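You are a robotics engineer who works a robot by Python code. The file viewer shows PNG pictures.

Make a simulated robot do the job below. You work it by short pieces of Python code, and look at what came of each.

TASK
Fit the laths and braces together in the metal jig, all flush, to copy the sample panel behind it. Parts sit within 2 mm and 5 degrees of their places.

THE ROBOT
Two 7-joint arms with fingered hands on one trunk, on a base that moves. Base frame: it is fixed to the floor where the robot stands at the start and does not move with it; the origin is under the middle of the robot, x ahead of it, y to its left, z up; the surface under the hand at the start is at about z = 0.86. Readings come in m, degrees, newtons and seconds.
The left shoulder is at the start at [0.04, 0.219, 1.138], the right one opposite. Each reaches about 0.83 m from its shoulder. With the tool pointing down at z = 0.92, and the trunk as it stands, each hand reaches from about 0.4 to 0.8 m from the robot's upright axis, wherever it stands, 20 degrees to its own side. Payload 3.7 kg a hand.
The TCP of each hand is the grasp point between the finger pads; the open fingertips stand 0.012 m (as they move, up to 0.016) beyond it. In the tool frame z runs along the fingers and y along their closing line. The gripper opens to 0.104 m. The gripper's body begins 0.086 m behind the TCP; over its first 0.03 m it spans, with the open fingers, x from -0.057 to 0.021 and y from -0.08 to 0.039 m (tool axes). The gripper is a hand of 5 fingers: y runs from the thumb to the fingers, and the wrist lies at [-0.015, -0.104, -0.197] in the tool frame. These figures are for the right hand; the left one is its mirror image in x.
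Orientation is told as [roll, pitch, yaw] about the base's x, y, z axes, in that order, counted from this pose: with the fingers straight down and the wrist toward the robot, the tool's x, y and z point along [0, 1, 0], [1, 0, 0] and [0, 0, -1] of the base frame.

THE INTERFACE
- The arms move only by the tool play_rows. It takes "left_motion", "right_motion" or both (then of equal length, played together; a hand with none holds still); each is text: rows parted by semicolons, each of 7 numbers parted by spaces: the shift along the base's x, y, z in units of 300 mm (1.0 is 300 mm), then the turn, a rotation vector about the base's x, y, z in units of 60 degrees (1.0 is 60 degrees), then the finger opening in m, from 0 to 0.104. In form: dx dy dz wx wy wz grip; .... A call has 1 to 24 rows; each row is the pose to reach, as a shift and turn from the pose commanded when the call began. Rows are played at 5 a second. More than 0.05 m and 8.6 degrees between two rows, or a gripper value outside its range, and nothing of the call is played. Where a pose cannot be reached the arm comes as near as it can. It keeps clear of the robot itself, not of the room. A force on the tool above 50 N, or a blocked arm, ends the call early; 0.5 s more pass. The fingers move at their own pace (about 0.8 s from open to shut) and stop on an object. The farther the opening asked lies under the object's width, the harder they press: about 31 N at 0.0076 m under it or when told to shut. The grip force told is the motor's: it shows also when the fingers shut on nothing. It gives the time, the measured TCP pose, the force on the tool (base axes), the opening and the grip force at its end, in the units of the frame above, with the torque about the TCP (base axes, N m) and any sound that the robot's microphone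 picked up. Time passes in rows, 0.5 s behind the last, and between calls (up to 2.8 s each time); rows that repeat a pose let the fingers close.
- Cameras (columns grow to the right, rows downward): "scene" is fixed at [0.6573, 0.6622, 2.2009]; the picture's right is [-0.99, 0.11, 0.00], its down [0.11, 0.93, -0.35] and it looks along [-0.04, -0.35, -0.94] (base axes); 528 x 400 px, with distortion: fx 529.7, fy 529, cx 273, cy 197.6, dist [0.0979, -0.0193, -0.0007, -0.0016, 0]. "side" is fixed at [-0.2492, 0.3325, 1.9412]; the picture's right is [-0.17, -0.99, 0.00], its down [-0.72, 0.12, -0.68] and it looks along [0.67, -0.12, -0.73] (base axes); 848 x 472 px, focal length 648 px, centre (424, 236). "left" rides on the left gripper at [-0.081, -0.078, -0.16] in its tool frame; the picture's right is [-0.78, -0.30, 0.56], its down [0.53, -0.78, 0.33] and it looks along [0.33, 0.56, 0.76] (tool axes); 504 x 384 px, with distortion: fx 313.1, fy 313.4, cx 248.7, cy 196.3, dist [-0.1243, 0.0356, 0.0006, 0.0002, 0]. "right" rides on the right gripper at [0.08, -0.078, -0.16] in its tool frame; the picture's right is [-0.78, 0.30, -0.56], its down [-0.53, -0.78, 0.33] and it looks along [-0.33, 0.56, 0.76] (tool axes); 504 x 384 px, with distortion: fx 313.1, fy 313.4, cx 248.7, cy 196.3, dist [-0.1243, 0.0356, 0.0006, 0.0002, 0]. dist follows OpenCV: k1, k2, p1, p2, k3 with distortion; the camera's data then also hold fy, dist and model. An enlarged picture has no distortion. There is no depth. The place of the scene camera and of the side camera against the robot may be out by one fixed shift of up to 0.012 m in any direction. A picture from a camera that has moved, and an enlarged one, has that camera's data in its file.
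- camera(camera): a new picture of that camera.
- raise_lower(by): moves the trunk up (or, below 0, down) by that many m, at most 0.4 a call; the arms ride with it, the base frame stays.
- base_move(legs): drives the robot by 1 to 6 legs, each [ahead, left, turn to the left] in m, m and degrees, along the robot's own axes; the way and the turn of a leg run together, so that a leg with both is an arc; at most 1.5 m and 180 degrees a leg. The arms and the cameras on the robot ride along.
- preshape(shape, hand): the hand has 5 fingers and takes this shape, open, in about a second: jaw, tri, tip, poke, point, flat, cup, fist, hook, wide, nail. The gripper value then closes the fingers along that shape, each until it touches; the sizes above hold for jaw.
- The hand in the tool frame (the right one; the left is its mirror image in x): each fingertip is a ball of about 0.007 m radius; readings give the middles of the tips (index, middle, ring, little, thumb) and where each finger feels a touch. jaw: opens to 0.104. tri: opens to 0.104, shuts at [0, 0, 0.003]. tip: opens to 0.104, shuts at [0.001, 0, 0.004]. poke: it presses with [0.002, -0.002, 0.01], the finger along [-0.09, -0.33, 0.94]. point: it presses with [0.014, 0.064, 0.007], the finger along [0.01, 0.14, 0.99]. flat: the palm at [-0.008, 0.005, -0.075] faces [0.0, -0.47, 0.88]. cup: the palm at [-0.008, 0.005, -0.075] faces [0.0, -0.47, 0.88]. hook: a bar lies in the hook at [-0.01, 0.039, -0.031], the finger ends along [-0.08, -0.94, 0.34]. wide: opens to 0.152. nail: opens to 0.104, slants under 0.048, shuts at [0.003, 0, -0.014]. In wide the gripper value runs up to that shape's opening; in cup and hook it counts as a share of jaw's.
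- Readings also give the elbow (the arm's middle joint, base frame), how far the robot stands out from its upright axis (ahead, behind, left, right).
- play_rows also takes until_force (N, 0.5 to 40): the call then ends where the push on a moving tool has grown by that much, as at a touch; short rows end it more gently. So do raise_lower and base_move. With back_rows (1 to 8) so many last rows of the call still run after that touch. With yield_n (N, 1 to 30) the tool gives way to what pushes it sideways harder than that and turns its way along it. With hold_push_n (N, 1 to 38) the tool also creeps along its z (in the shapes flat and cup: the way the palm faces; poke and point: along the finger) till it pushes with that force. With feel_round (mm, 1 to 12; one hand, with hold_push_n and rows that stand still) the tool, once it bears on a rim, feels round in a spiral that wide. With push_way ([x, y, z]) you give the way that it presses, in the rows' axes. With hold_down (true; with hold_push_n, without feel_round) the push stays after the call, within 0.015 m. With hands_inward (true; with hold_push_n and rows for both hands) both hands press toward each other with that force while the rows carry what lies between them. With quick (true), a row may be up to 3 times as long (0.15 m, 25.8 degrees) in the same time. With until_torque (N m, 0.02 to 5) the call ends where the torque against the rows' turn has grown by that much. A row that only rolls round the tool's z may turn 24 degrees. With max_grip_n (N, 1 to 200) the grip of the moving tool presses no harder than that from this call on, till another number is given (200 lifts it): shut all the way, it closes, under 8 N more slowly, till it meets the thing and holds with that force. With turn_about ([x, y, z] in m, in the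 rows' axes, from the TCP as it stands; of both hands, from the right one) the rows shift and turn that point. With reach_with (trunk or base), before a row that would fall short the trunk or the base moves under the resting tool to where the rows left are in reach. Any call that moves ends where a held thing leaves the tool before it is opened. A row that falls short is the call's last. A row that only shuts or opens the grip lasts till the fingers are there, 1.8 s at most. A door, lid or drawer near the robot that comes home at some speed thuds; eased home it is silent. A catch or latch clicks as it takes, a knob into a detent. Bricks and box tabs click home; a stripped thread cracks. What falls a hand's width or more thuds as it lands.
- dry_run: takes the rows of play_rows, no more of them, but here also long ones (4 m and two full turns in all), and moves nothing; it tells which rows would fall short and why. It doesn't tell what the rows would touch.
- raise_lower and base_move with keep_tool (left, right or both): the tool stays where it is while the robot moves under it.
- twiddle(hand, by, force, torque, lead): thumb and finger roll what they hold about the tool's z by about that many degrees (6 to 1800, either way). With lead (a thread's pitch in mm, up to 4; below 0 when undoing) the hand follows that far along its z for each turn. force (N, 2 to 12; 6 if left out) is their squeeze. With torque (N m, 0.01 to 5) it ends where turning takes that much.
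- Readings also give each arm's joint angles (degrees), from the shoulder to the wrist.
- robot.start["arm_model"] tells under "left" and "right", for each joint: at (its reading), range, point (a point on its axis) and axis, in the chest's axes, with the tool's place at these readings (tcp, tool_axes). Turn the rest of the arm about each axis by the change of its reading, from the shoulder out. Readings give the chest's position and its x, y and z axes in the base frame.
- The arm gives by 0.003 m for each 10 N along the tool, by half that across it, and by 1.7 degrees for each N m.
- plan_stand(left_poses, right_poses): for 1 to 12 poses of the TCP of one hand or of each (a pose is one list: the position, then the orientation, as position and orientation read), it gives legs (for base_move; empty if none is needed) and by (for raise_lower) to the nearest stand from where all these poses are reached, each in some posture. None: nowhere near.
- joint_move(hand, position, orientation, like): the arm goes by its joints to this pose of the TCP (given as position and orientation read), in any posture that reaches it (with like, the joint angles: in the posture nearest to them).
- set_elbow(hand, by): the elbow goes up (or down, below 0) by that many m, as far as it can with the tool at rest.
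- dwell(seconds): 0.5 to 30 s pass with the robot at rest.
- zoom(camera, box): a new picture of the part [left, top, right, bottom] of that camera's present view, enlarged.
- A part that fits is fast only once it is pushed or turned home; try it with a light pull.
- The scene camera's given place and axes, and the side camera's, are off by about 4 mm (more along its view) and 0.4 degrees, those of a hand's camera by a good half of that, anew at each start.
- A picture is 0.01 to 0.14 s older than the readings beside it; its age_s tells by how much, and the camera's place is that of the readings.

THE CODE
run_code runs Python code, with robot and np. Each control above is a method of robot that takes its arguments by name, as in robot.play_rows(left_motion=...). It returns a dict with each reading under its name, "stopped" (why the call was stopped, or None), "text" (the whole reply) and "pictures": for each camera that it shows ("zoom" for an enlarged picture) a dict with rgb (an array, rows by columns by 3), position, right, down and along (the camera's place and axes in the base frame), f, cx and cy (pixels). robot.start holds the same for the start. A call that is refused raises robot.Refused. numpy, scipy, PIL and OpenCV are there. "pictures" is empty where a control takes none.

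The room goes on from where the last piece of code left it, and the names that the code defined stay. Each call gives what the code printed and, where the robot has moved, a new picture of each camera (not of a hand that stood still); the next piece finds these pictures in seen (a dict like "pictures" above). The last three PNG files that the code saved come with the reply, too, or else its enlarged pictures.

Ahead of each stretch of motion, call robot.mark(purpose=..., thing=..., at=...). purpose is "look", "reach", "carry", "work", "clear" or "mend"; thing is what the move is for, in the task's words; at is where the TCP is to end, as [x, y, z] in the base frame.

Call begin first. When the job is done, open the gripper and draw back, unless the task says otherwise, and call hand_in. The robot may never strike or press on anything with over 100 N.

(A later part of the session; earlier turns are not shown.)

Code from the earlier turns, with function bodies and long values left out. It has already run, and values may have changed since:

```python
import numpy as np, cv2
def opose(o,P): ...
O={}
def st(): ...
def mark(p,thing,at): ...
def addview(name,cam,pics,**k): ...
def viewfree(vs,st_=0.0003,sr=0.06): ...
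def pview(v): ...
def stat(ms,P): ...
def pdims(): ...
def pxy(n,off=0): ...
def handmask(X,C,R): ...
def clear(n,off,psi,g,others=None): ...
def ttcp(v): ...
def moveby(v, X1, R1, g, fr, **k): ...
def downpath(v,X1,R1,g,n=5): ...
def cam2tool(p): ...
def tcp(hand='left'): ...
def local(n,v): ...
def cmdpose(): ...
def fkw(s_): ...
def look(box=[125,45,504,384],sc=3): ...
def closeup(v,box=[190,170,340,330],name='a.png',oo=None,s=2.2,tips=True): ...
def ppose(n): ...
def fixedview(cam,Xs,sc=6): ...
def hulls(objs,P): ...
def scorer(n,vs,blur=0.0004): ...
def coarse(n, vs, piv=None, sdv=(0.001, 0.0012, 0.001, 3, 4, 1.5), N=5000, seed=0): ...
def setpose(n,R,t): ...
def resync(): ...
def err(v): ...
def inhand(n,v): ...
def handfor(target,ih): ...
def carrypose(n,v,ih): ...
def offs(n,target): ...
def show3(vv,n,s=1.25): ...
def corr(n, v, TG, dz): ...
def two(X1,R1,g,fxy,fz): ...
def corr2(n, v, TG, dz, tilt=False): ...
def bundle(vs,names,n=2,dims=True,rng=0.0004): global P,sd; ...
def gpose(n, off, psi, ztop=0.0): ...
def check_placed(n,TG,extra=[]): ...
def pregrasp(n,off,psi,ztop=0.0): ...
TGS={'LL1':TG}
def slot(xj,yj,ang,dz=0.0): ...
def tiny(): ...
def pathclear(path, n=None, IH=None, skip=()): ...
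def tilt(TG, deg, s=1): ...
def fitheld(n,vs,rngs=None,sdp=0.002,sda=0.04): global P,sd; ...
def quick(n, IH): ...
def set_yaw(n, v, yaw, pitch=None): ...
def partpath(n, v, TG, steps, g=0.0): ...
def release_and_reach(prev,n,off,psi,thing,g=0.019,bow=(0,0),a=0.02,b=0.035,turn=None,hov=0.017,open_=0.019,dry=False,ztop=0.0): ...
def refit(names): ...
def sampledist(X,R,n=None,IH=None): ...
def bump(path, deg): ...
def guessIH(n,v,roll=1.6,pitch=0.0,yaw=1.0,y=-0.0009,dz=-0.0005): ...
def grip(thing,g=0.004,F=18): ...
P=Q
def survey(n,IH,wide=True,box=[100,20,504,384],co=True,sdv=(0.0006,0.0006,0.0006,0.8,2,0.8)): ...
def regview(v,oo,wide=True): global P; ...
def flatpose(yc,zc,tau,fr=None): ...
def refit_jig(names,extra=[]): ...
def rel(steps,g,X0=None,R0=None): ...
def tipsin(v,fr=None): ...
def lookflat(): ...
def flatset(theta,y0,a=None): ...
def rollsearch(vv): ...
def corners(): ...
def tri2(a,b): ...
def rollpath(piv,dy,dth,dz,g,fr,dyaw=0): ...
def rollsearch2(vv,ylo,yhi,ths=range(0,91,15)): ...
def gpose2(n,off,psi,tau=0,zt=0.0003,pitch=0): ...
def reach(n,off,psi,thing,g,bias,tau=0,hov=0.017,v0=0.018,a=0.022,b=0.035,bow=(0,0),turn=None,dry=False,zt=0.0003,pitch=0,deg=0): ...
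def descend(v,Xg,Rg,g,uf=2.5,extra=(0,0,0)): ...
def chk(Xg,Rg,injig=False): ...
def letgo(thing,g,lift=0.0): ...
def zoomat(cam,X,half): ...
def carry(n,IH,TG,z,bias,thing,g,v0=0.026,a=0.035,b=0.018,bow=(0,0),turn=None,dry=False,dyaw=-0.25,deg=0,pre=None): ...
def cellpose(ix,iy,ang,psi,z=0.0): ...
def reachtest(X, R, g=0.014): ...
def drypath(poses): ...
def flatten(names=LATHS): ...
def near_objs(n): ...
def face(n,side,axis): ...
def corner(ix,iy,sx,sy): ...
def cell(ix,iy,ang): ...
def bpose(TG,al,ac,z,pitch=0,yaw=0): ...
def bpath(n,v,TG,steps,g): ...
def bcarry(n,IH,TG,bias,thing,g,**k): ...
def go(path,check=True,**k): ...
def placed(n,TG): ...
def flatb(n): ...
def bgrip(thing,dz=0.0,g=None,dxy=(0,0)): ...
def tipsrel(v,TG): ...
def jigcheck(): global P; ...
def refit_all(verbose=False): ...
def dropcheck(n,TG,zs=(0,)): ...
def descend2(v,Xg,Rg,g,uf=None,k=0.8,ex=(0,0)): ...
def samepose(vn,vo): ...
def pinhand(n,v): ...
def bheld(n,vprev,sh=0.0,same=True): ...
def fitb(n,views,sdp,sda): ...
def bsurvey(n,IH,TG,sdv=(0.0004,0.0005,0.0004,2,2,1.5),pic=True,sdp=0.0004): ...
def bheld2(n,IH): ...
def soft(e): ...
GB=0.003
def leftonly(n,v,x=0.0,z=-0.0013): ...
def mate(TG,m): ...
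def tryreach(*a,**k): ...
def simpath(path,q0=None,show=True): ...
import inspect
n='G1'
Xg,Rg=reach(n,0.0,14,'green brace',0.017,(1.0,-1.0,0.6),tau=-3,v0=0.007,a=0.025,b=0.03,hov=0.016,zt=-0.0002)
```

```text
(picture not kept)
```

```python
for m in ['G4','W2','W1','W3','G3','R4']: flatb(m)
v=chk(Xg,Rg,True)
print(robot.start['arm_model']['left'])
print(st()['text'][:1500] if 'text' in st() else st().keys())
```

```text
reg (522, 0.072) left338 [-0.94  0.12 -0.06] [-0.047 -0.006 -0.05 ]
true-cmd mm [ 2.15  1.63 -1.41] deg [ 0.04  0.17 -0.41]
hand - wanted, tool axes mm [  2.28   2.46 -13.88] deg [0.16 0.04 0.71]
{'at': [78.44, 68.14, -33.03, 123.79, 81.88, -107.51, 45.92], 'range': [[-66.0, 170.0], [-23.0, 147.0], [-147.0, 147.0], [2.0, 144.0], [-164.0, 164.0], [-115.0, 115.0], [-172.0, 172.0]], 'point': [[0.0381, 0.1496, 0.0008], [0.0381, 0.2181, 0.0008], [0.0728, 0.3064, -0.0061], [0.1671, 0.5084, -0.0079], [0.2131, 0.4574, 0.0588], [0.2823, 0.3209, 0.1862], [0.3155, 0.321, 0.1424]], 'axis': [[0.0, -1.0, -0.0009], [0.1988, -0.0009, 0.98], [-0.365, -0.9281, 0.0732], [0.6542, -0.3116, -0.6891], [-0.3475, 0.6854, -0.6399], [-0.5726, -0.6955, -0.434], [-0.6036, -0.0006, 0.7973]], 'slides': [False, False, False, False, False, False, False], 'tcp': [0.3872, 0.3061, -0.0108], 'tool_axes': [[-0.0002, 1.0, 0.0006], [1.0, 0.0002, 0.0022], [0.0022, 0.0006, -1.0]]}
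time_s: 240.2
left_position: [0.6908, 0.3751, 0.9049]
left_orientation: [0.2, -2.8, 12.9]
left_wrist_force: [0.5, -0.1, -0.1]
left_ft_torque: [-0.01, 0.01, 0.01]
left_width: 0.0159
left_finger_force: 0.0
left_shape: tri
left_fingertips: [[-0.008, 0.0161, 0.0043], [0.0089, 0.017, 0.0038], [0.0245, -0.0066, -0.0554], [0.0355, -0.008, -0.0625], [-0.0002, -0.0157, 0.0031]]
left_joint angles: [-28.6, 121.0, -19.7, 78.0, 135.4, -13.6, 1.8]
left_elbow: [0.3387, 0.2972, 1.2621]
right_position: [0.4207, -0.4277, 1.0648]
right_orientation: [-0.2, 0.0, -13.0]
right_wrist_force: [-0.4, -0.1, 0.1]
right_ft_torque: [-0.02, 0.0, 0.0]
right_width: 0.1038
right_finger_force: 0.1
right_shape: jaw
right_fingertips: [[0.0064, 0.0578, 0.0028], [-0.0109, 0.0587, 0.0042], [-0.0278, 0.0589, 0.0006], [-0.0425, 0.0567, -0.0185], [0.0, -0.0589, 0.0015]]
right_joint angles: [92.4, 57.3, -59.0, 136.7, 78.2, -103.5, 73.0]
right_elbow: [0.2099, -0.6704, 1.1493]
left joints allow a turn about the tool's z of: [50.0, -30.0]
trunk travel left (down, up): [-0.369, 0.102]
robot x, y, heading: [0.1012, -0.1613, -13.2]
stands out: [0.504, 0.364, 0.715, 0.546]
chest position: [0.1012, -0.1539, 1.1314]
chest axes: [[0.9741, -0.2261, -0.0009], [0.2261, 0.9741, -0.0012], [0.0012, 0.001, 1.0]]
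at 240 s; pictures: t.png
```

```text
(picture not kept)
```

```python
TG=cell(0,1,-45+6.6+180); print(np.degrees(np.arctan2(TG[0][1,0],TG[0][0,0])),TG[1])
Rb,tb=opose(O[n],P); IHg=(Rg.T@Rb,Rg.T@(tb-Xg)); print(np.round(IHg[0],2),IHg[1])
T2=bpose(TG,-1.5,0,0,5)
p=carry(n,IHg,T2,0.023,(1.5,0,0),'green brace',0.017,v0=0.012,a=0.03,b=0.015,dry=True)
```

```text
diagonal 79.06 play +- 0.67 centre off nominal [0.34 0.12]
141.42913908771234 [0.5245 0.3483 0.8856]
[[ 1.   -0.    0.  ]
 [-0.   -1.    0.05]
 [-0.   -0.05 -1.  ]] [-0.     -0.0021  0.0172]
9 rows
clear :99 :99 UD1:16 LD2:16 UD1:17 UD1:15 UD1:12 LL2:8 LL2:2
[0.6893 0.3744 0.917 ] [ 0.  -3.  13.3]
[0.6762 0.3724 0.9308] [-0.4 -3.1 16.3]
[0.6504 0.3685 0.9369] [-1.2 -3.3 22.3]
[0.6196 0.3638 0.9396] [-2.1 -3.4 29.4]
[0.5889 0.3592 0.9398] [-3.  -3.4 36.4]
[0.5618 0.355  0.9382] [-3.9 -3.3 42.7]
[0.5415 0.352  0.9355] [-4.5 -3.1 47.3]
[0.528  0.3499 0.9318] [-4.9 -3.  50.5]
[0.5237 0.3492 0.9258] [-5.  -3.  51.4]
every row is in reach
left fingertips at the last pose, as now bent (base frame): [[0.541, 0.357, 0.923], [0.527, 0.368, 0.922], [0.495, 0.361, 0.978], [0.485, 0.367, 0.984], [0.514, 0.337, 0.922]]
at 240 s; pictures: scene, side
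```

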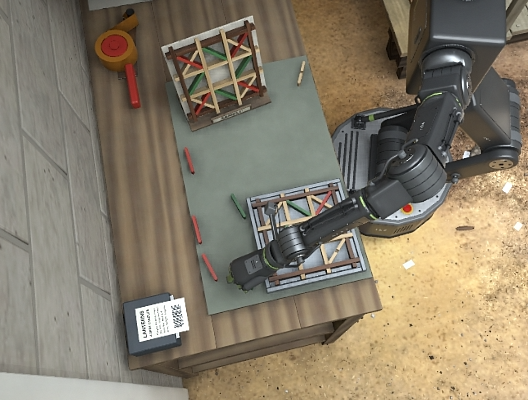

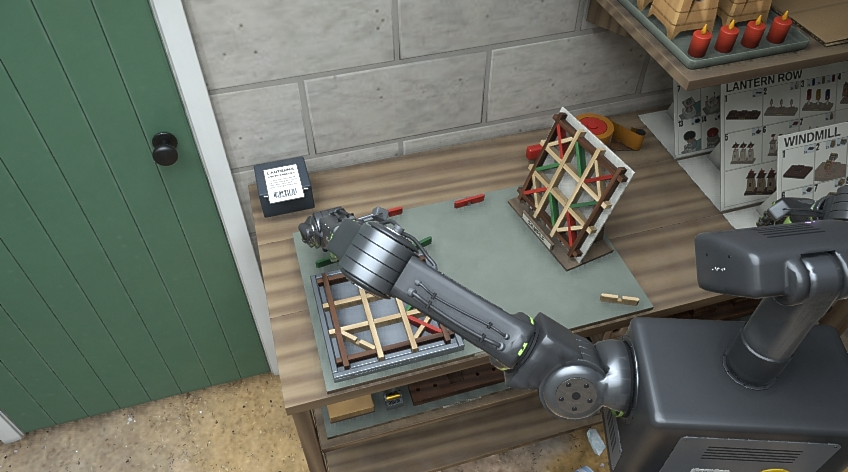

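```python
mark('reach','green brace',Xg); descend2(v,Xg,Rg,0.017)
v=chk(Xg,Rg,True); T=tipsrel(v,opose(O[n],P))
```

```text
t 242.2 stop None pos [0.6877, 0.3727, 0.8904] [0.0, -2.9, 13.9] F [0.3, 0.0, 0.3] w 0.0159 grip 0.0 q [-31.1, 121.6, -20.2, 79.3, 135.3, -10.2, 4.2] chest [0.1014, -0.154, 1.1314]
reg (515, 0.079) left339 [0.2  0.8  0.46] [ 0.044 -0.018  0.07 ]
true-cmd mm [ 0.55  0.96 -0.56] deg [-0.09  0.15 -0.27]
hand - wanted, tool axes mm [-0.27 -1.75  0.75] deg [ 0.01 -0.12 -0.15]
index, middle, thumb in the slot frame [[-8.2, -15.8, 13.0], [8.7, -16.7, 13.5], [-0.5, 16.0, 12.5]]
at 242 s; pictures: scene, left, side, t.png
```

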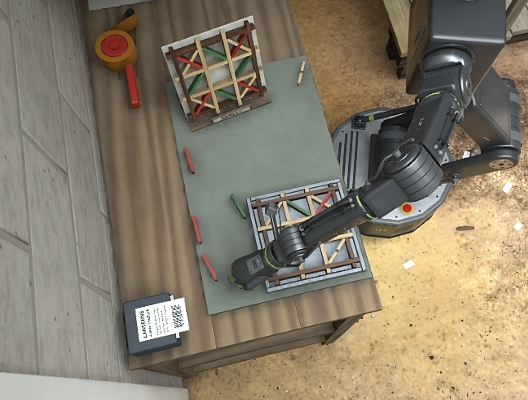

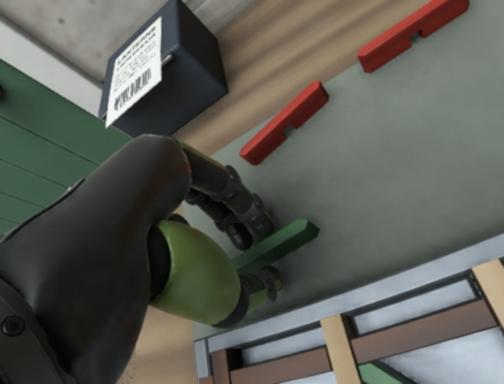

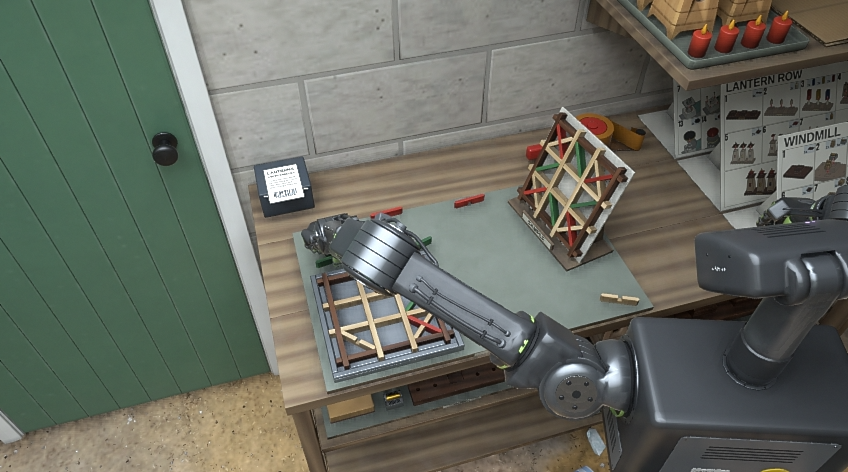

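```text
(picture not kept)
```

```python
bgrip('green brace',0.0,dxy=(0.9,0.2))
v,IH=bheld(n,v,same=False)
```

```text
t 244.0 stop None pos [0.6895, 0.3719, 0.8903] [0.0, -2.9, 13.9] F [1.0, 0.4, -0.6] w 0.0059 grip 13.0 q [-31.5, 121.6, -19.8, 79.0, 135.3, -10.4, 4.2] chest [0.1014, -0.154, 1.1314]
   | left_mean force: [0.1, 0.14, 0.06]
   | left_touch: [[-0.0087, 0.0041, 0.0036], [0.009, 0.0047, 0.0027], -, -, [-0.0002, -0.0036, 0.0017]]
   | right_mean force: [0.05, 0.09, 0.25]
[[-7.9  9.5  3.1]
 [ 9.   8.4  3.6]
 [ 0.4 -8.3  2.5]]
reg (459, 0.068) left340 [-0.91  0.2   1.09] [-0.051 -0.009 -0.018]
fit G1 [('left', 90, 0.077), ('scene', 35, 0.428), ('side', 122, 0.105)] sd [0.11 0.11 0.17] [0.2  0.33 0.32]
in hand: top [ 1.03 -0.72 -2.18] roll,pitch,yaw [ 4.4   1.06 -3.29]
at 244 s; pictures: scene, left, side, t.png, a.png
```

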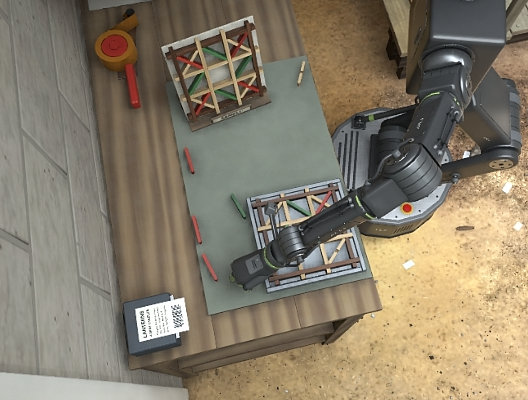

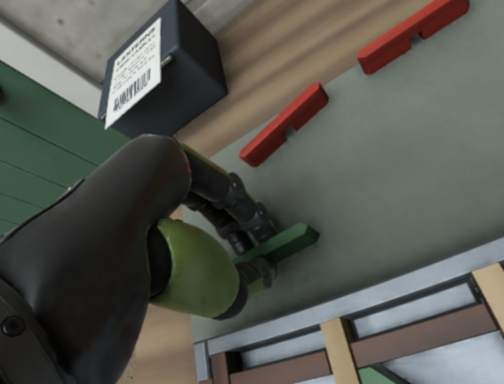

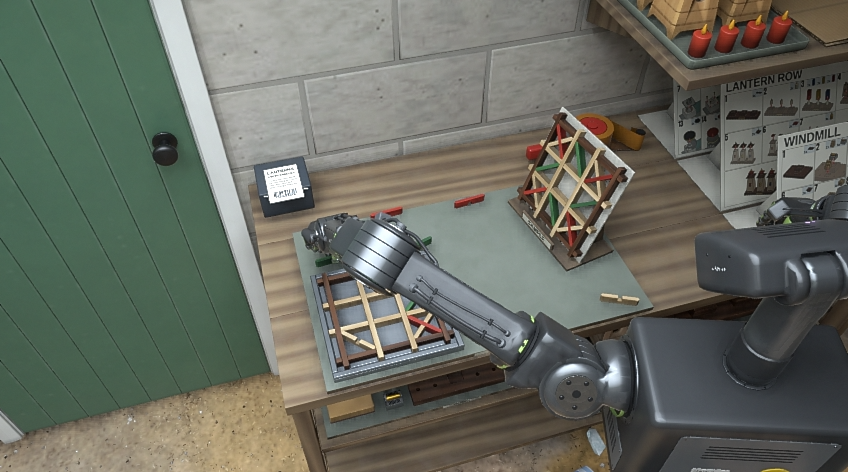

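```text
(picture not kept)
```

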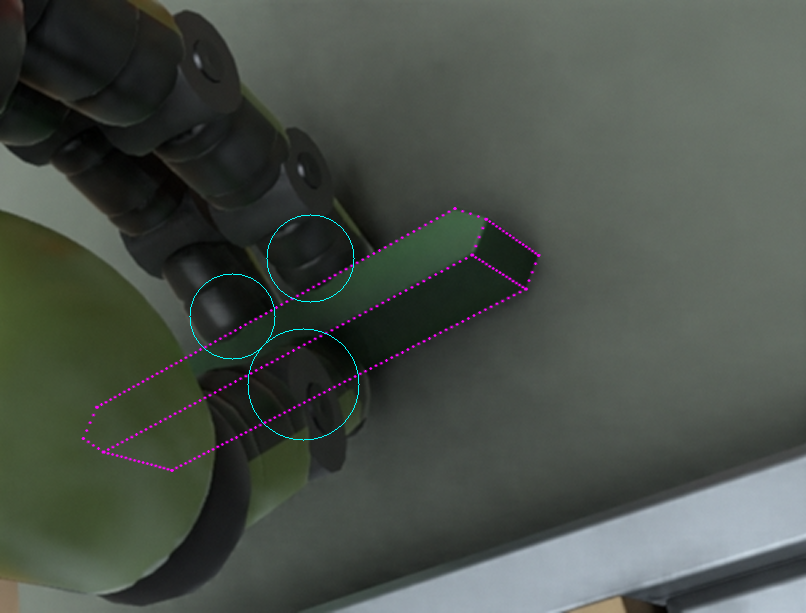

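```python
TG=cell(0,1,135+6.6); TGS[n]=TG
bcarry(n,IH,TG,(0.5,0.0,-0.3),'green brace',GB,v0=0.012,a=0.03,b=0.017)
v,vs,vd,IH,e,w=bsurvey(n,IH,TG)
```

```text
diagonal 79.06 play +- 0.67 centre off nominal [0.34 0.12]
9 rows
clear :99 :99 UD1:5 LD2:7 UD1:11 LL1:13 UD1:12 LL2:9 LL2:2
t 248.5 stop None pos [0.528, 0.3482, 0.9246] [-4.2, -4.0, 54.4] F [-0.5, -0.3, -0.6] w 0.0054 grip 9.4 q [-28.1, 54.8, 50.7, 122.2, 33.0, -97.9, 59.9] chest [0.0996, -0.1542, 1.1317]
   | left_touch: [[-0.009, 0.0039, 0.0047], [0.0083, 0.0038, 0.0029], -, -, [-0.0001, -0.0036, 0.003]]
reg (790, 0.077) left343 [-2.24  1.66 -0.34] [0.026 0.077 0.047]
true-cmd mm [ 1.05  0.95 -0.02] deg [-0.22 -0.08 -0.49]
fit G1 [('left', 89, 0.086), ('side', 122, 0.111)] sd [0.16 0.14 0.19] [0.23 0.3  0.46]
in hand: top [ 0.41 -1.18 -1.61] roll,pitch,yaw [ 4.14  0.95 -1.97]
G1 ends (along,across,up) mm [-1.88 -1.15 26.2 ] [-2.19 -0.34 19.25] roll,pitch,yaw [-0.05  5.13  0.6 ]
at 249 s; pictures: scene, left, side, t.png, a.png
```

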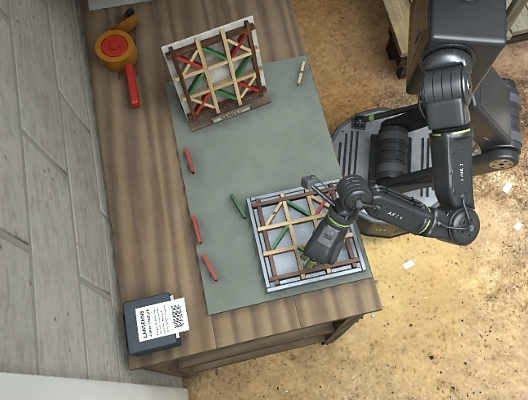

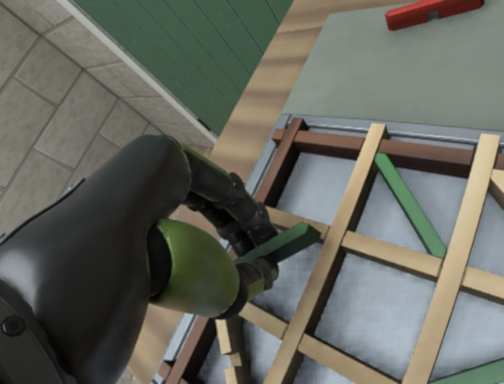

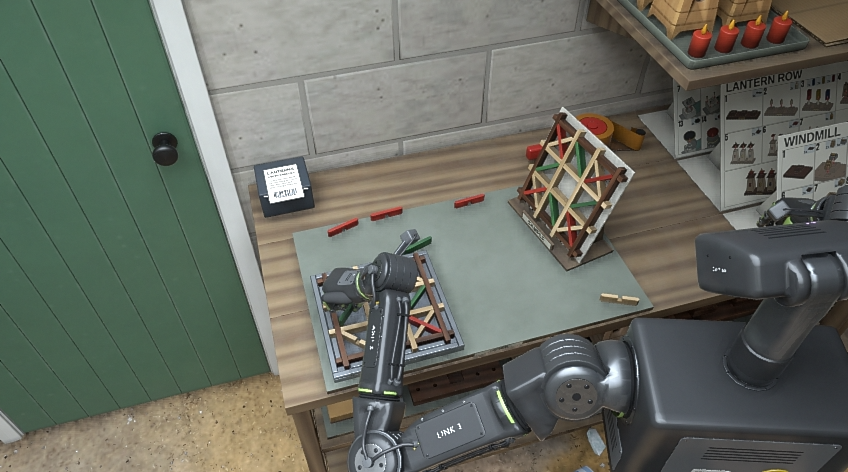

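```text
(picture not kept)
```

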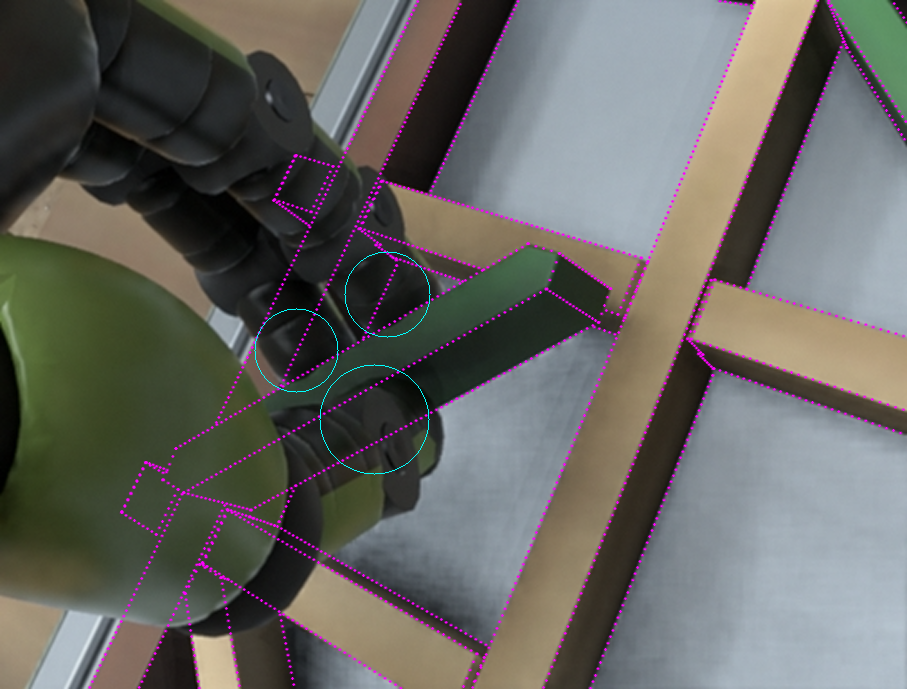

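```python
path,IH=bpath(n,v,TG,[(-1.8,-0.2,19.5,5),(-1.6,-0.2,16.8,5),(0.7,-0.2,16.8,5)],GB)
mark('carry','green brace',handfor(TG,IH)[0]); r=go(path,check=False,until_force=3)
if r['stopped']: resync()
v,vs,vd,IH,e,w=bsurvey(n,IH,TG)
```

```text
t 249.5 stop None pos [0.5245, 0.3486, 0.9181] [-4.1, -3.9, 54.3] F [0.3, -0.1, 0.1] w 0.0054 grip 9.7 q [-28.6, 53.6, 50.8, 122.4, 32.4, -97.1, 59.5] chest [0.0995, -0.1542, 1.1317]
   | left_touch: [[-0.009, 0.0036, 0.0035], [0.0095, 0.0042, 0.0036], -, -, [0.0006, -0.0047, 0.0024]]
reg (747, 0.081) left346 [-2.51  0.56 -0.81] [0.052 0.031 0.001]
true-cmd mm [ 0.75  0.81 -0.54] deg [-0.24 -0.21  0.05]
fit G1 [('left', 90, 0.09), ('side', 110, 0.092)] sd [0.15 0.12 0.19] [0.2  0.31 0.4 ]
in hand: top [ 0.44 -1.08 -1.31] roll,pitch,yaw [ 4.39  1.56 -2.22]
G1 ends (along,across,up) mm [ 0.82 -0.16 19.88] [ 0.43  0.19 12.14] roll,pitch,yaw [0.14 5.72 0.25]
at 249 s; pictures: scene, left, side, t.png, a.png
```

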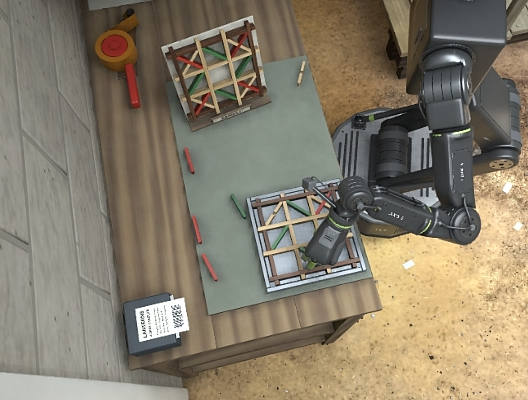

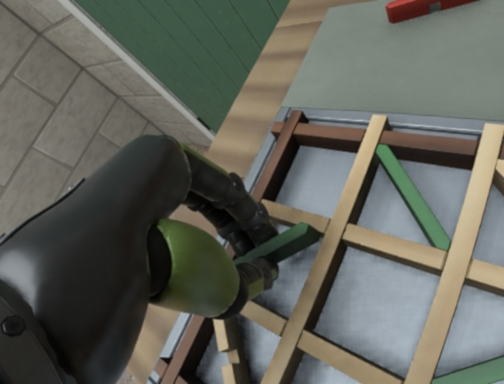

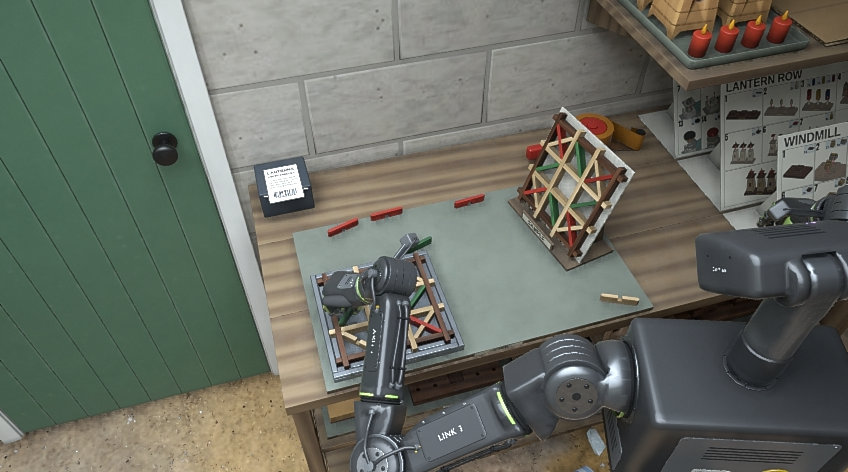

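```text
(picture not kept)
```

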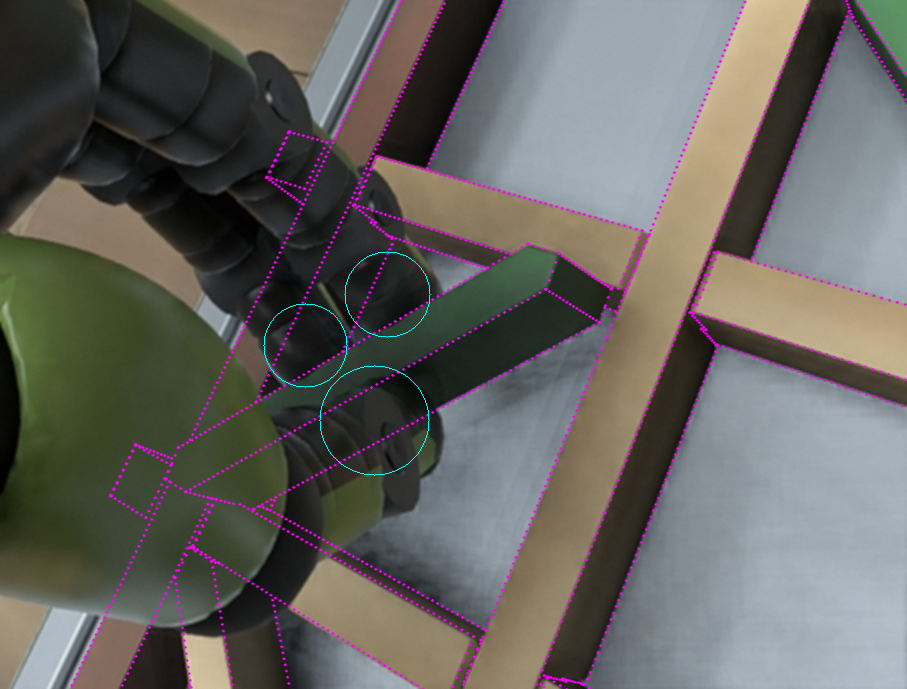

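```python
path,IH=bpath(n,v,TG,[(0.6,0,13.5,3),(0.4,0,10,0.5),(0.2,0,5,0),(0.2,0,0.7,0)],GB)
mark('carry','green brace',handfor(TG,IH)[0]); r=go(path,check=False,until_force=3)
if r['stopped']: resync()
v,vs,vd,IH,e,w=bsurvey(n,IH,TG)
```

```text
t 250.6 stop None pos [0.5264, 0.3492, 0.9025] [1.9, -4.1, 53.4] F [0.4, 0.4, -0.2] w 0.0054 grip 10.4 q [-29.0, 57.0, 45.1, 121.1, 29.8, -98.3, 60.9] chest [0.0996, -0.1541, 1.1317]
   | left_touch: [[-0.0097, 0.0044, 0.0039], [0.0095, 0.0045, 0.0026], -, -, [-0.0001, -0.0041, 0.0028]]
reg (682, 0.108) left349 [-0.76 -0.27  0.41] [-0.007  0.089 -0.059]
true-cmd mm [0.85 1.29 0.07] deg [-0.21  0.21 -0.23]
fit G1 [('left', 72, 0.117), ('side', 96, 0.141)] sd [0.28 0.26 0.3 ] [0.39 0.39 0.7 ]
in hand: top [ 0.16 -0.62 -0.09] roll,pitch,yaw [ 5.36  2.17 -2.  ]
G1 ends (along,across,up) mm [ 0.11 -0.59  0.32] [ 0.11 -0.68 -0.07] roll,pitch,yaw [ 1.19  0.29 -0.07]
at 251 s; pictures: scene, left, side, t.png, a.png
```

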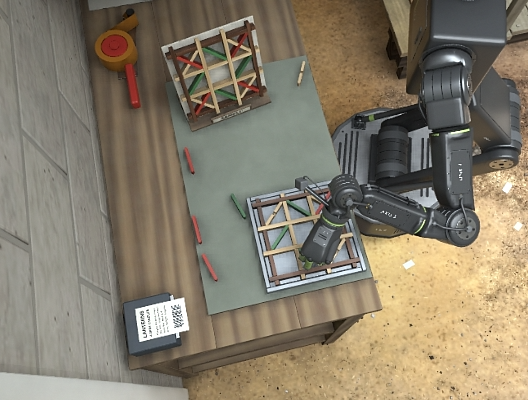

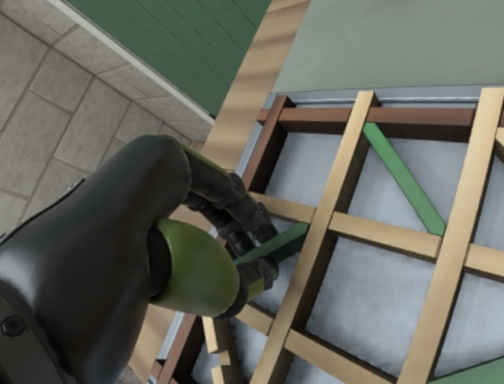

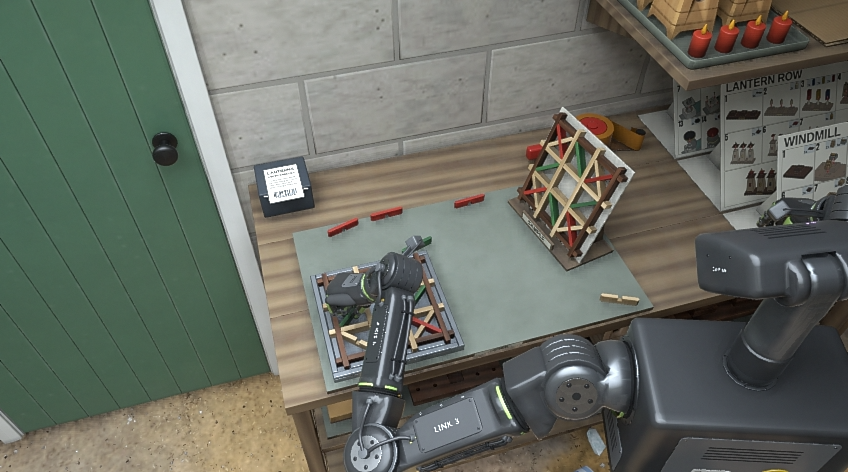

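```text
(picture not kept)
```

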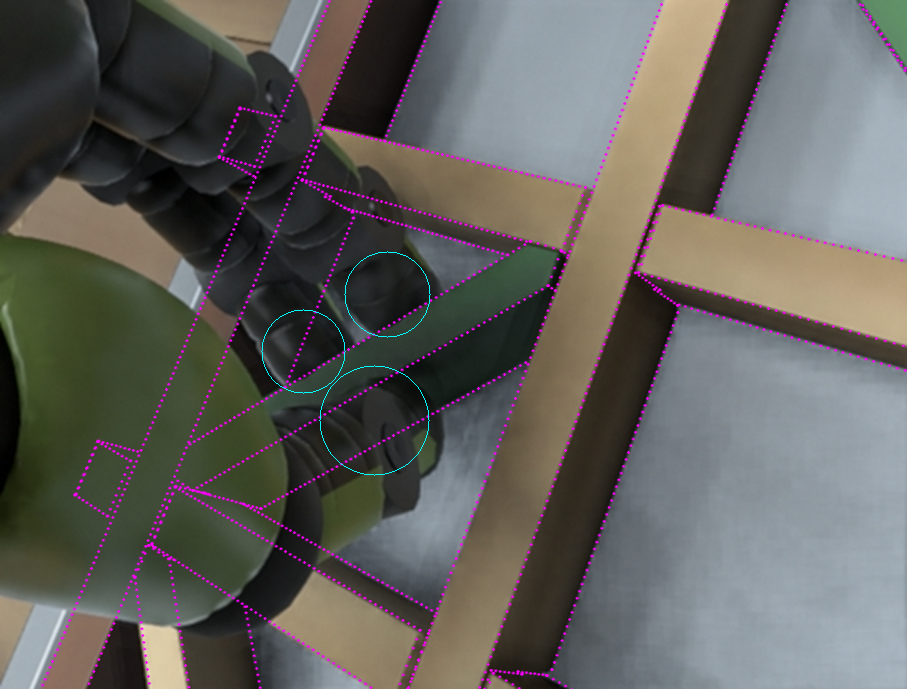

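```python
letgo('green brace',0.015,0.001); placed(n,TG)
p=reach('R1',0.0,23,'red brace',0.017,(1.0,0.0,0.0),tau=-3,v0=0.013,a=0.025,b=0.03,hov=0.016,zt=0.0,dry=True)
```

```text
t 251.3 stop None pos [0.5264, 0.3491, 0.9027] [1.8, -4.1, 53.4] F [0.9, -0.1, -0.8] w 0.0101 grip 0.0 q [-29.1, 57.0, 45.1, 121.1, 29.8, -98.3, 60.8] chest [0.0996, -0.1542, 1.1317]
10 rows
clear jig:2 LL1:5 G1:12 UL1:18 UL1:17 jig:28 :99 R1:20 R1:15 :99
[0.5246 0.3483 0.9154] [ 1.8 -4.5 53.5] 0.015
[0.5423 0.348  0.9268] [ 1.7 -4.4 51.4] 0.015
[0.5763 0.3473 0.9316] [ 1.5 -4.1 47.2] 0.0151
[0.6172 0.3465 0.9336] [ 1.2 -3.8 42.2] 0.0156
[0.658  0.3457 0.9335] [ 1.  -3.6 37.2] 0.0161
[0.6989 0.3449 0.9314] [ 0.7 -3.4 32.2] 0.0166
[0.7347 0.3442 0.9275] [ 0.4 -3.2 27.9] 0.017
[0.7611 0.3437 0.9221] [ 0.2 -3.1 24.7] 0.017
[0.7775 0.3434 0.9149] [ 0.  -3.  22.7] 0.017
[0.7809 0.3433 0.9071] [-0.  -3.  22.2] 0.017
every row is in reach
left fingertips at the last pose, as now bent (base frame): [[0.796, 0.34, 0.904], [0.789, 0.357, 0.904], [0.765, 0.364, 0.972], [0.758, 0.374, 0.977], [0.769, 0.339, 0.903]]
at 251 s; pictures: scene, left, side
```

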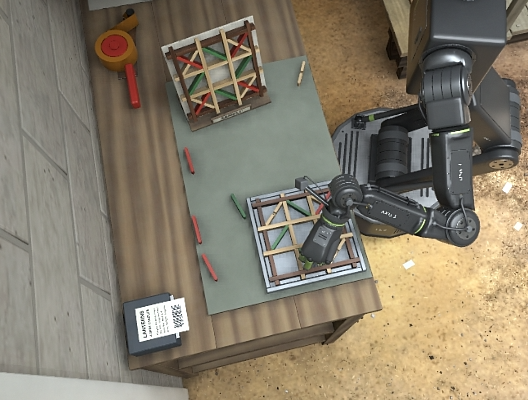

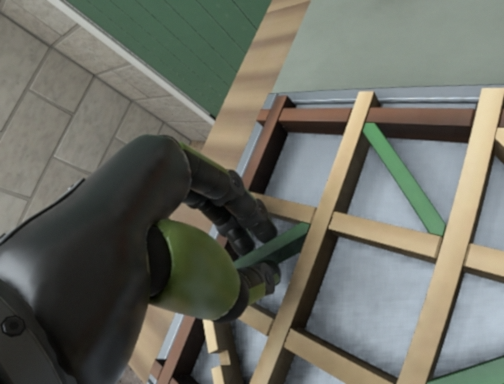

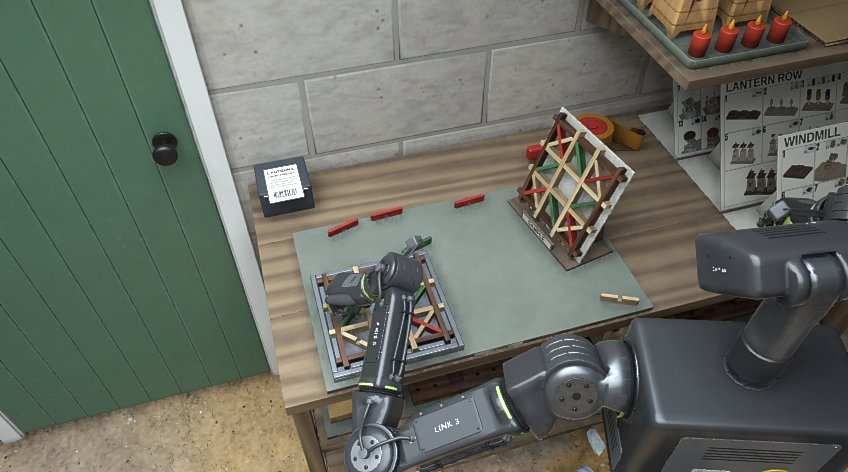

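```python
n='R1'
Xg,Rg=reach(n,0.0,23,'red brace',0.017,(1.5,0.5,-0.3),tau=-3,v0=0.016,a=0.025,b=0.03,hov=0.016,zt=0.0)
refit_all()
for m in ['G4','W2','W1','W3','G3','R4','G1']: flatb(m)
v=chk(Xg,Rg,True)
```

```text
10 rows
clear jig:2 G1:6 G1:14 UL1:20 UL1:19 jig:30 :99 R1:21 R1:15 :99
t 254.5 stop None pos [0.7803, 0.3425, 0.9049] [-0.1, -2.9, 22.3] F [-1.1, 0.1, -0.2] w 0.0162 grip 0.2 q [-61.1, 117.8, 29.8, 59.7, 96.5, -33.0, 36.1] chest [0.1009, -0.1542, 1.1331]
G4 ends (along,across,up) mm [-0.63  0.81  0.27] [-0.63 -0.35  0.11] roll,pitch,yaw [ 0.09  0.11 -0.86]
W2 ends (along,across,up) mm [-0.94  0.45  0.17] [-0.95  1.21  0.02] roll,pitch,yaw [0.11 0.11 0.56]
W1 ends (along,across,up) mm [0.11 0.35 0.09] [ 0.11  0.67 -0.17] roll,pitch,yaw [-0.17  0.19  0.24]
W3 ends (along,across,up) mm [0.26 0.03 0.06] [0.26 0.26 0.15] roll,pitch,yaw [ 0.06 -0.07  0.17]
G3 ends (along,across,up) mm [0.06 0.49 0.05] [ 0.05 -0.83 -0.01] roll,pitch,yaw [-0.05  0.04 -0.98]
R4 ends (along,across,up) mm [ 0.27  0.06 -0.1 ] [ 0.27  0.37 -0.37] roll,pitch,yaw [-0.16  0.2   0.23]
G1 ends (along,across,up) mm [ 0.14 -0.24  0.14] [ 0.14 -0.14  0.2 ] roll,pitch,yaw [ 0.21 -0.04  0.08]
lath end heights {'LD1': [-0.0, -0.1], 'LL2': [-0.3, -0.3], 'LL1': [-0.3, -0.4], 'LD2': [-0.1, -0.5], 'UL1': [-0.3, -0.6], 'UD1': [-0.2, -0.2], 'UL2': [-0.1, -0.5], 'UD2': [-0.0, -0.2]}
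reg (143, 0.036) left354 [-2.47  1.01 -0.69] [-0.005 -0.002  0.012]
true-cmd mm [ 1.58  0.46 -0.88] deg [-0.2  -0.09  0.1 ]
hand - wanted, tool axes mm [ -0.06   0.87 -15.4 ] deg [-0.01 -0.23  0.19]
at 255 s; pictures: scene, left, side, t.png
```

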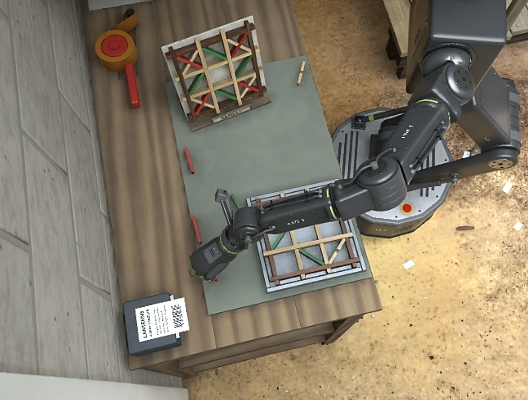

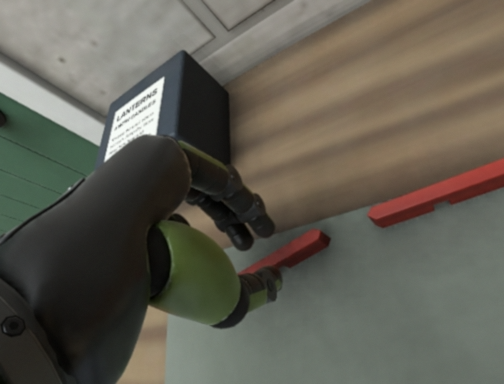

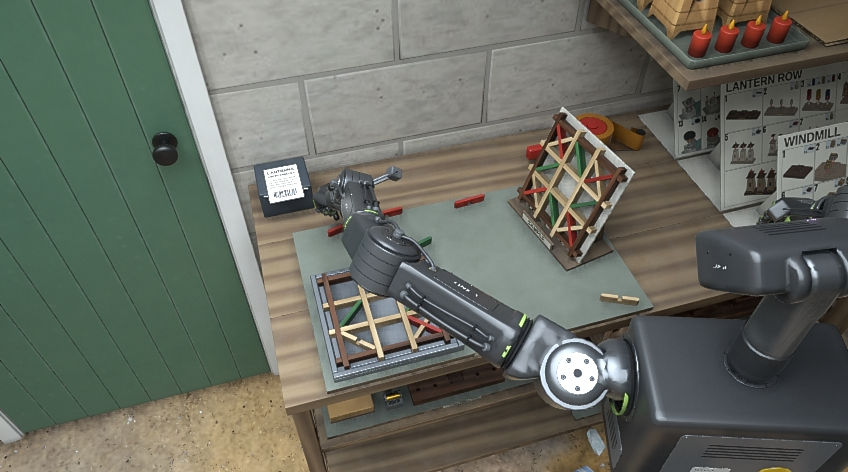

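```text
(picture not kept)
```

```python
mark('reach','red brace',Xg); descend2(v,Xg,Rg,0.017,ex=(0.6,0.25))
v=chk(Xg,Rg,True); T=tipsrel(v,opose(O[n],P))
```

```text
t 255.6 stop None pos [0.7811, 0.3435, 0.8898] [0.3, -3.0, 22.4] F [-0.7, 0.2, -0.1] w 0.0162 grip 0.1 q [-63.5, 118.3, 29.5, 59.3, 96.0, -30.8, 37.5] chest [0.101, -0.1541, 1.1331]
reg (157, 0.038) left355 [-0.83  0.91 -0.69] [ 0.005 -0.01   0.002]
true-cmd mm [ 0.56  1.63 -0.21] deg [-0.03 -0.09 -0.12]
hand - wanted, tool axes mm [1.46 0.12 0.6 ] deg [-0.06  0.14  0.23]
index, middle, thumb in the slot frame [[-8.0, -17.0, 14.3], [8.8, -16.6, 14.6], [1.8, 14.6, 11.6]]
at 256 s; pictures: scene, left, side, t.png
```

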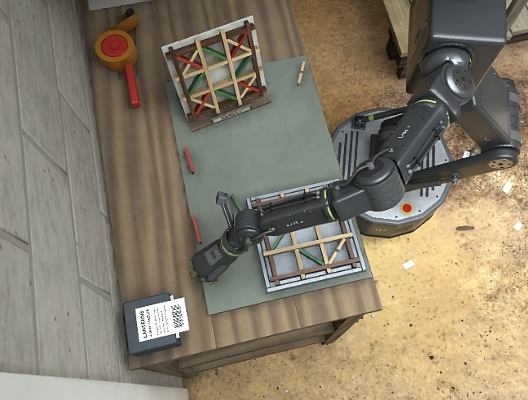

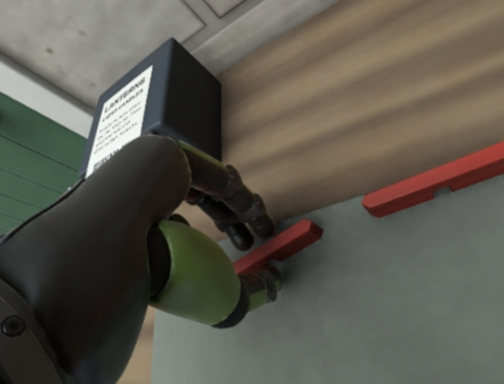

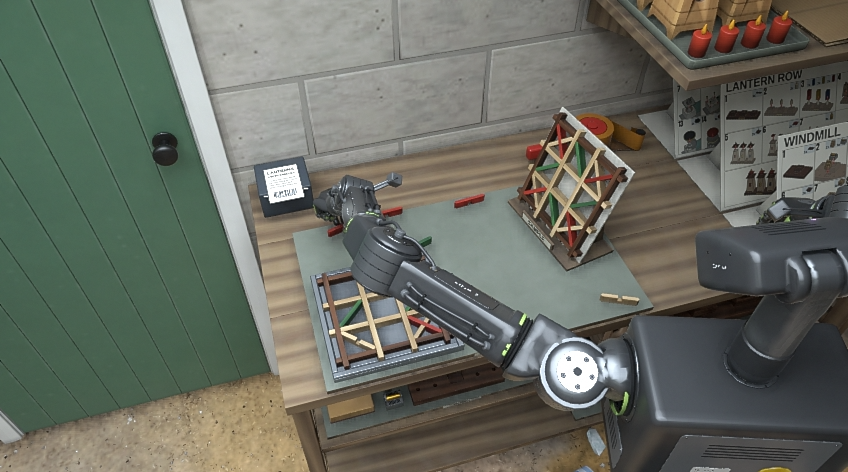

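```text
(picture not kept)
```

```python
bgrip('red brace',0.0)
v,IH=bheld(n,v,sh=0.0014,same=True)
```

```text
t 256.9 stop None pos [0.7813, 0.3433, 0.89] [0.3, -3.0, 22.4] F [0.9, -0.5, -0.3] w 0.006 grip 14.8 q [-63.5, 118.3, 29.5, 59.3, 96.0, -30.8, 37.5] chest [0.101, -0.1541, 1.1331]
   | left_mean force: [-0.04, -0.11, 0.03]
   | left_touch: [[-0.009, 0.0039, 0.0034], [0.0088, 0.0039, 0.0033], -, -, [0.0001, -0.0044, 0.0014]]
   | right_mean force: [0.01, 0.17, 0.02]
[[-8.9  8.9  4.7]
 [ 8.8  9.7  3.1]
 [-0.8 -8.2  2.7]]
fit R1 [('left', 77, 0.108), ('scene', 59, 0.184), ('side', 138, 0.167)] sd [0.1  0.11 0.12] [0.16 0.32 0.28]
in hand: top [-1.03 -0.2  -0.45] roll,pitch,yaw [ 4.99 -1.99  1.36]
at 257 s; pictures: scene, left, side, t.png, a.png
```

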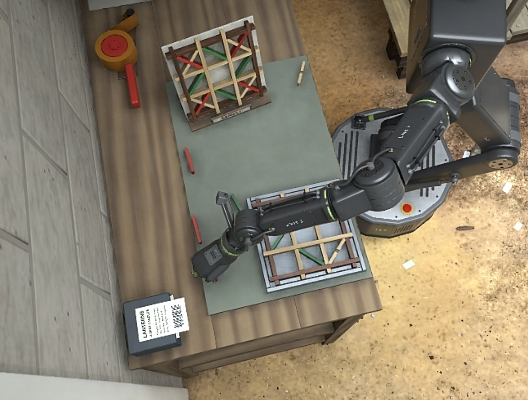

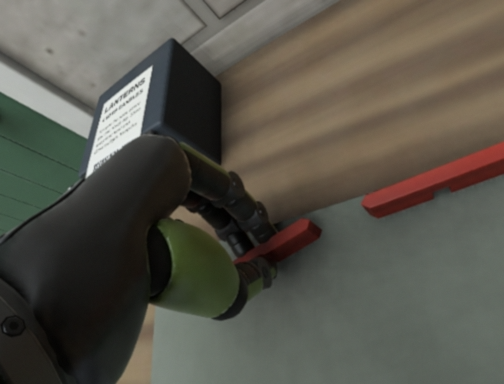

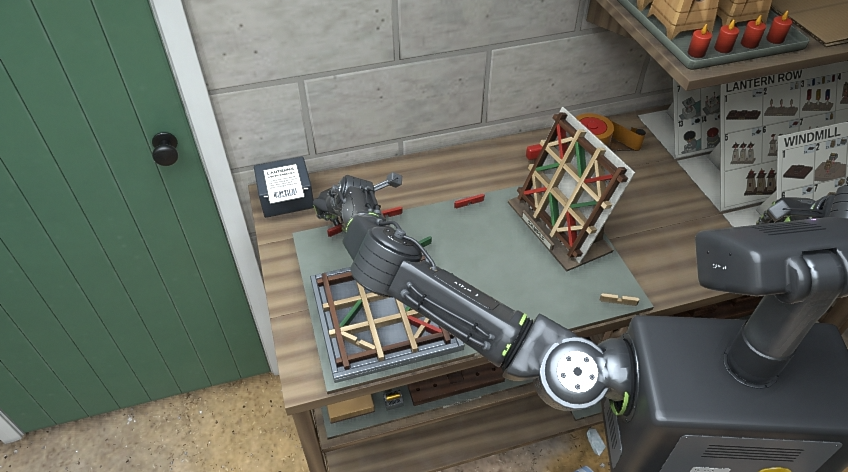

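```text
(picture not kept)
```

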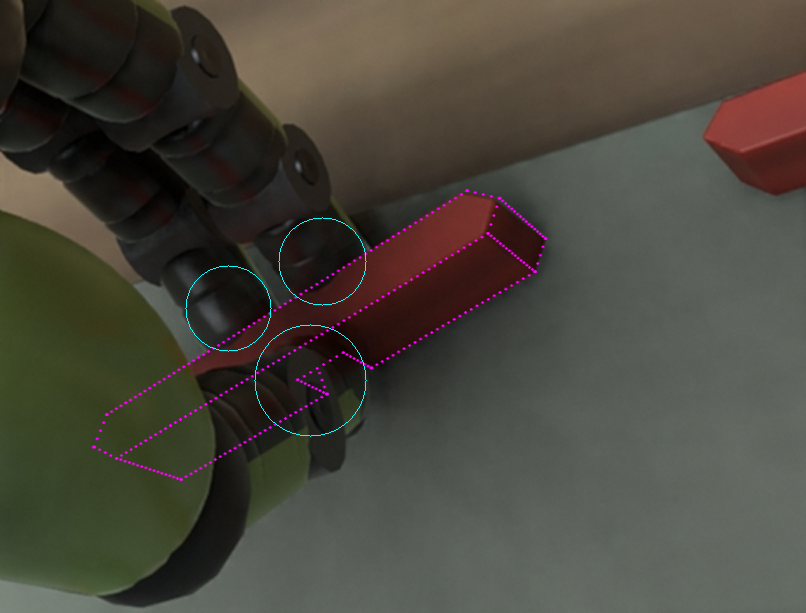

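```python
TG=cell(-1,1,135+6.6); TGS[n]=TG; d=mate(TG,'W1')
T2=bpose(TG,-1.5,0,0,5)
p=carry(n,IH,T2,0.024,(1.0,0.8,0.0),'red brace',GB,v0=0.01,a=0.035,b=0.017,dry=True)
```

```text
diagonal 79.3 play +- 0.79 centre off nominal [-0.02  0.19]
light brace centre in the red slot (along, across) [ 0.43 -0.07] angle 89.96
12 rows
clear :99 :99 :99 :99 UL1:16 LD2:12 LL1:14 G1:15 LL2:14 UD1:12 LD1:9 LD1:3
[0.7809 0.3431 0.9016] [ 0.2 -3.  22.4]
[0.7639 0.343  0.9138] [-0.1 -3.2 23.9]
[0.7323 0.3427 0.9218] [-0.8 -3.5 26.6]
[0.6939 0.3425 0.9276] [-1.6 -3.9 29.9]
[0.6552 0.3422 0.9315] [-2.4 -4.2 33.3]
[0.6165 0.3419 0.9341] [-3.3 -4.5 36.6]
[0.5777 0.3416 0.9358] [-4.2 -4.7 40. ]
[0.5388 0.3414 0.9365] [-5.1 -4.9 43.4]
[0.5046 0.3411 0.936 ] [-5.8 -5.  46.3]
[0.479  0.3409 0.9344] [-6.4 -5.1 48.5]
[0.4622 0.3408 0.9317] [-6.8 -5.1 50. ]
[0.457  0.3408 0.9263] [-7.  -5.1 50.5]
every row is in reach
left fingertips at the last pose, as now bent (base frame): [[0.47, 0.342, 0.924], [0.457, 0.354, 0.923], [0.425, 0.352, 0.984], [0.415, 0.359, 0.987], [0.452, 0.334, 0.923]]
at 257 s; pictures: scene, side
```

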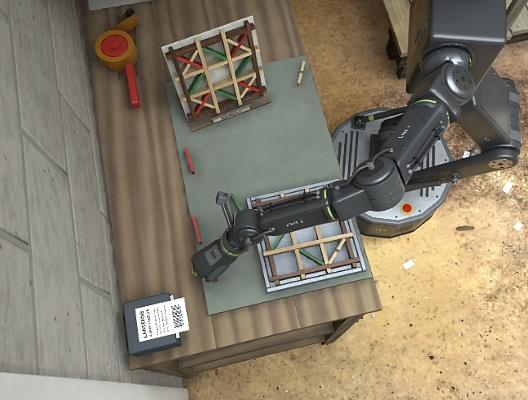

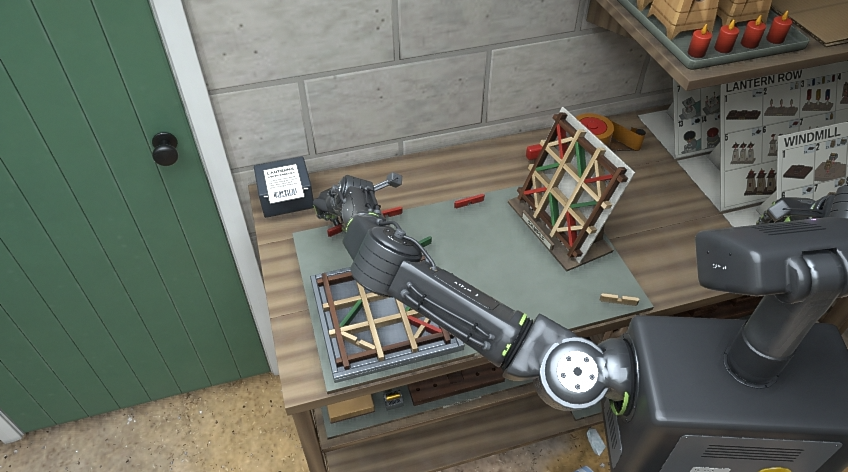

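```python
T2=bpose(TG,-1.5,0,0,4.3)
carry(n,IH,T2,0.024,(1.0,0.8,0.0),'red brace',GB,v0=0.01,a=0.035,b=0.017)
v,vs,vd,IH,e,w=bsurvey(n,IH,TG,sdv=(0.0006,0.0006,0.0006,2,3,1.5))
```

```text
12 rows
clear :99 :99 :99 :99 UL1:16 LD2:12 LL1:14 G1:15 LL2:14 UD1:12 LD1:9 LD1:4
t 260.6 stop None pos [0.4579, 0.3385, 0.9282] [-6.0, -4.9, 50.2] F [0.6, -0.4, -0.2] w 0.0063 grip 14.0 q [-35.5, 41.0, 65.3, 134.2, 37.0, -97.3, 49.4] chest [0.1, -0.155, 1.1321]
   | left_touch: [[-0.0081, 0.0041, 0.0027], [0.0079, 0.0038, 0.0034], -, -, [-0.0003, -0.0043, 0.0034]]
reg (1125, 0.094) left359 [-1.71  1.18  0.07] [-0.081 -0.041  0.05 ]
true-cmd mm [ 0.07 -0.46  1.12] deg [-0.16  0.16 -0.13]
fit R1 [('left', 94, 0.062), ('side', 126, 0.1)] sd [0.13 0.08 0.18] [0.15 0.3  0.31]
in hand: top [-0.84 -0.98 -0.83] roll,pitch,yaw [ 3.81  0.53 -0.99]
R1 ends (along,across,up) mm [-1.73  4.02 30.  ] [-2.35  0.21 20.96] roll,pitch,yaw [-1.03  6.7  -2.76]
at 261 s; pictures: scene, left, side, t.png, a.png
```

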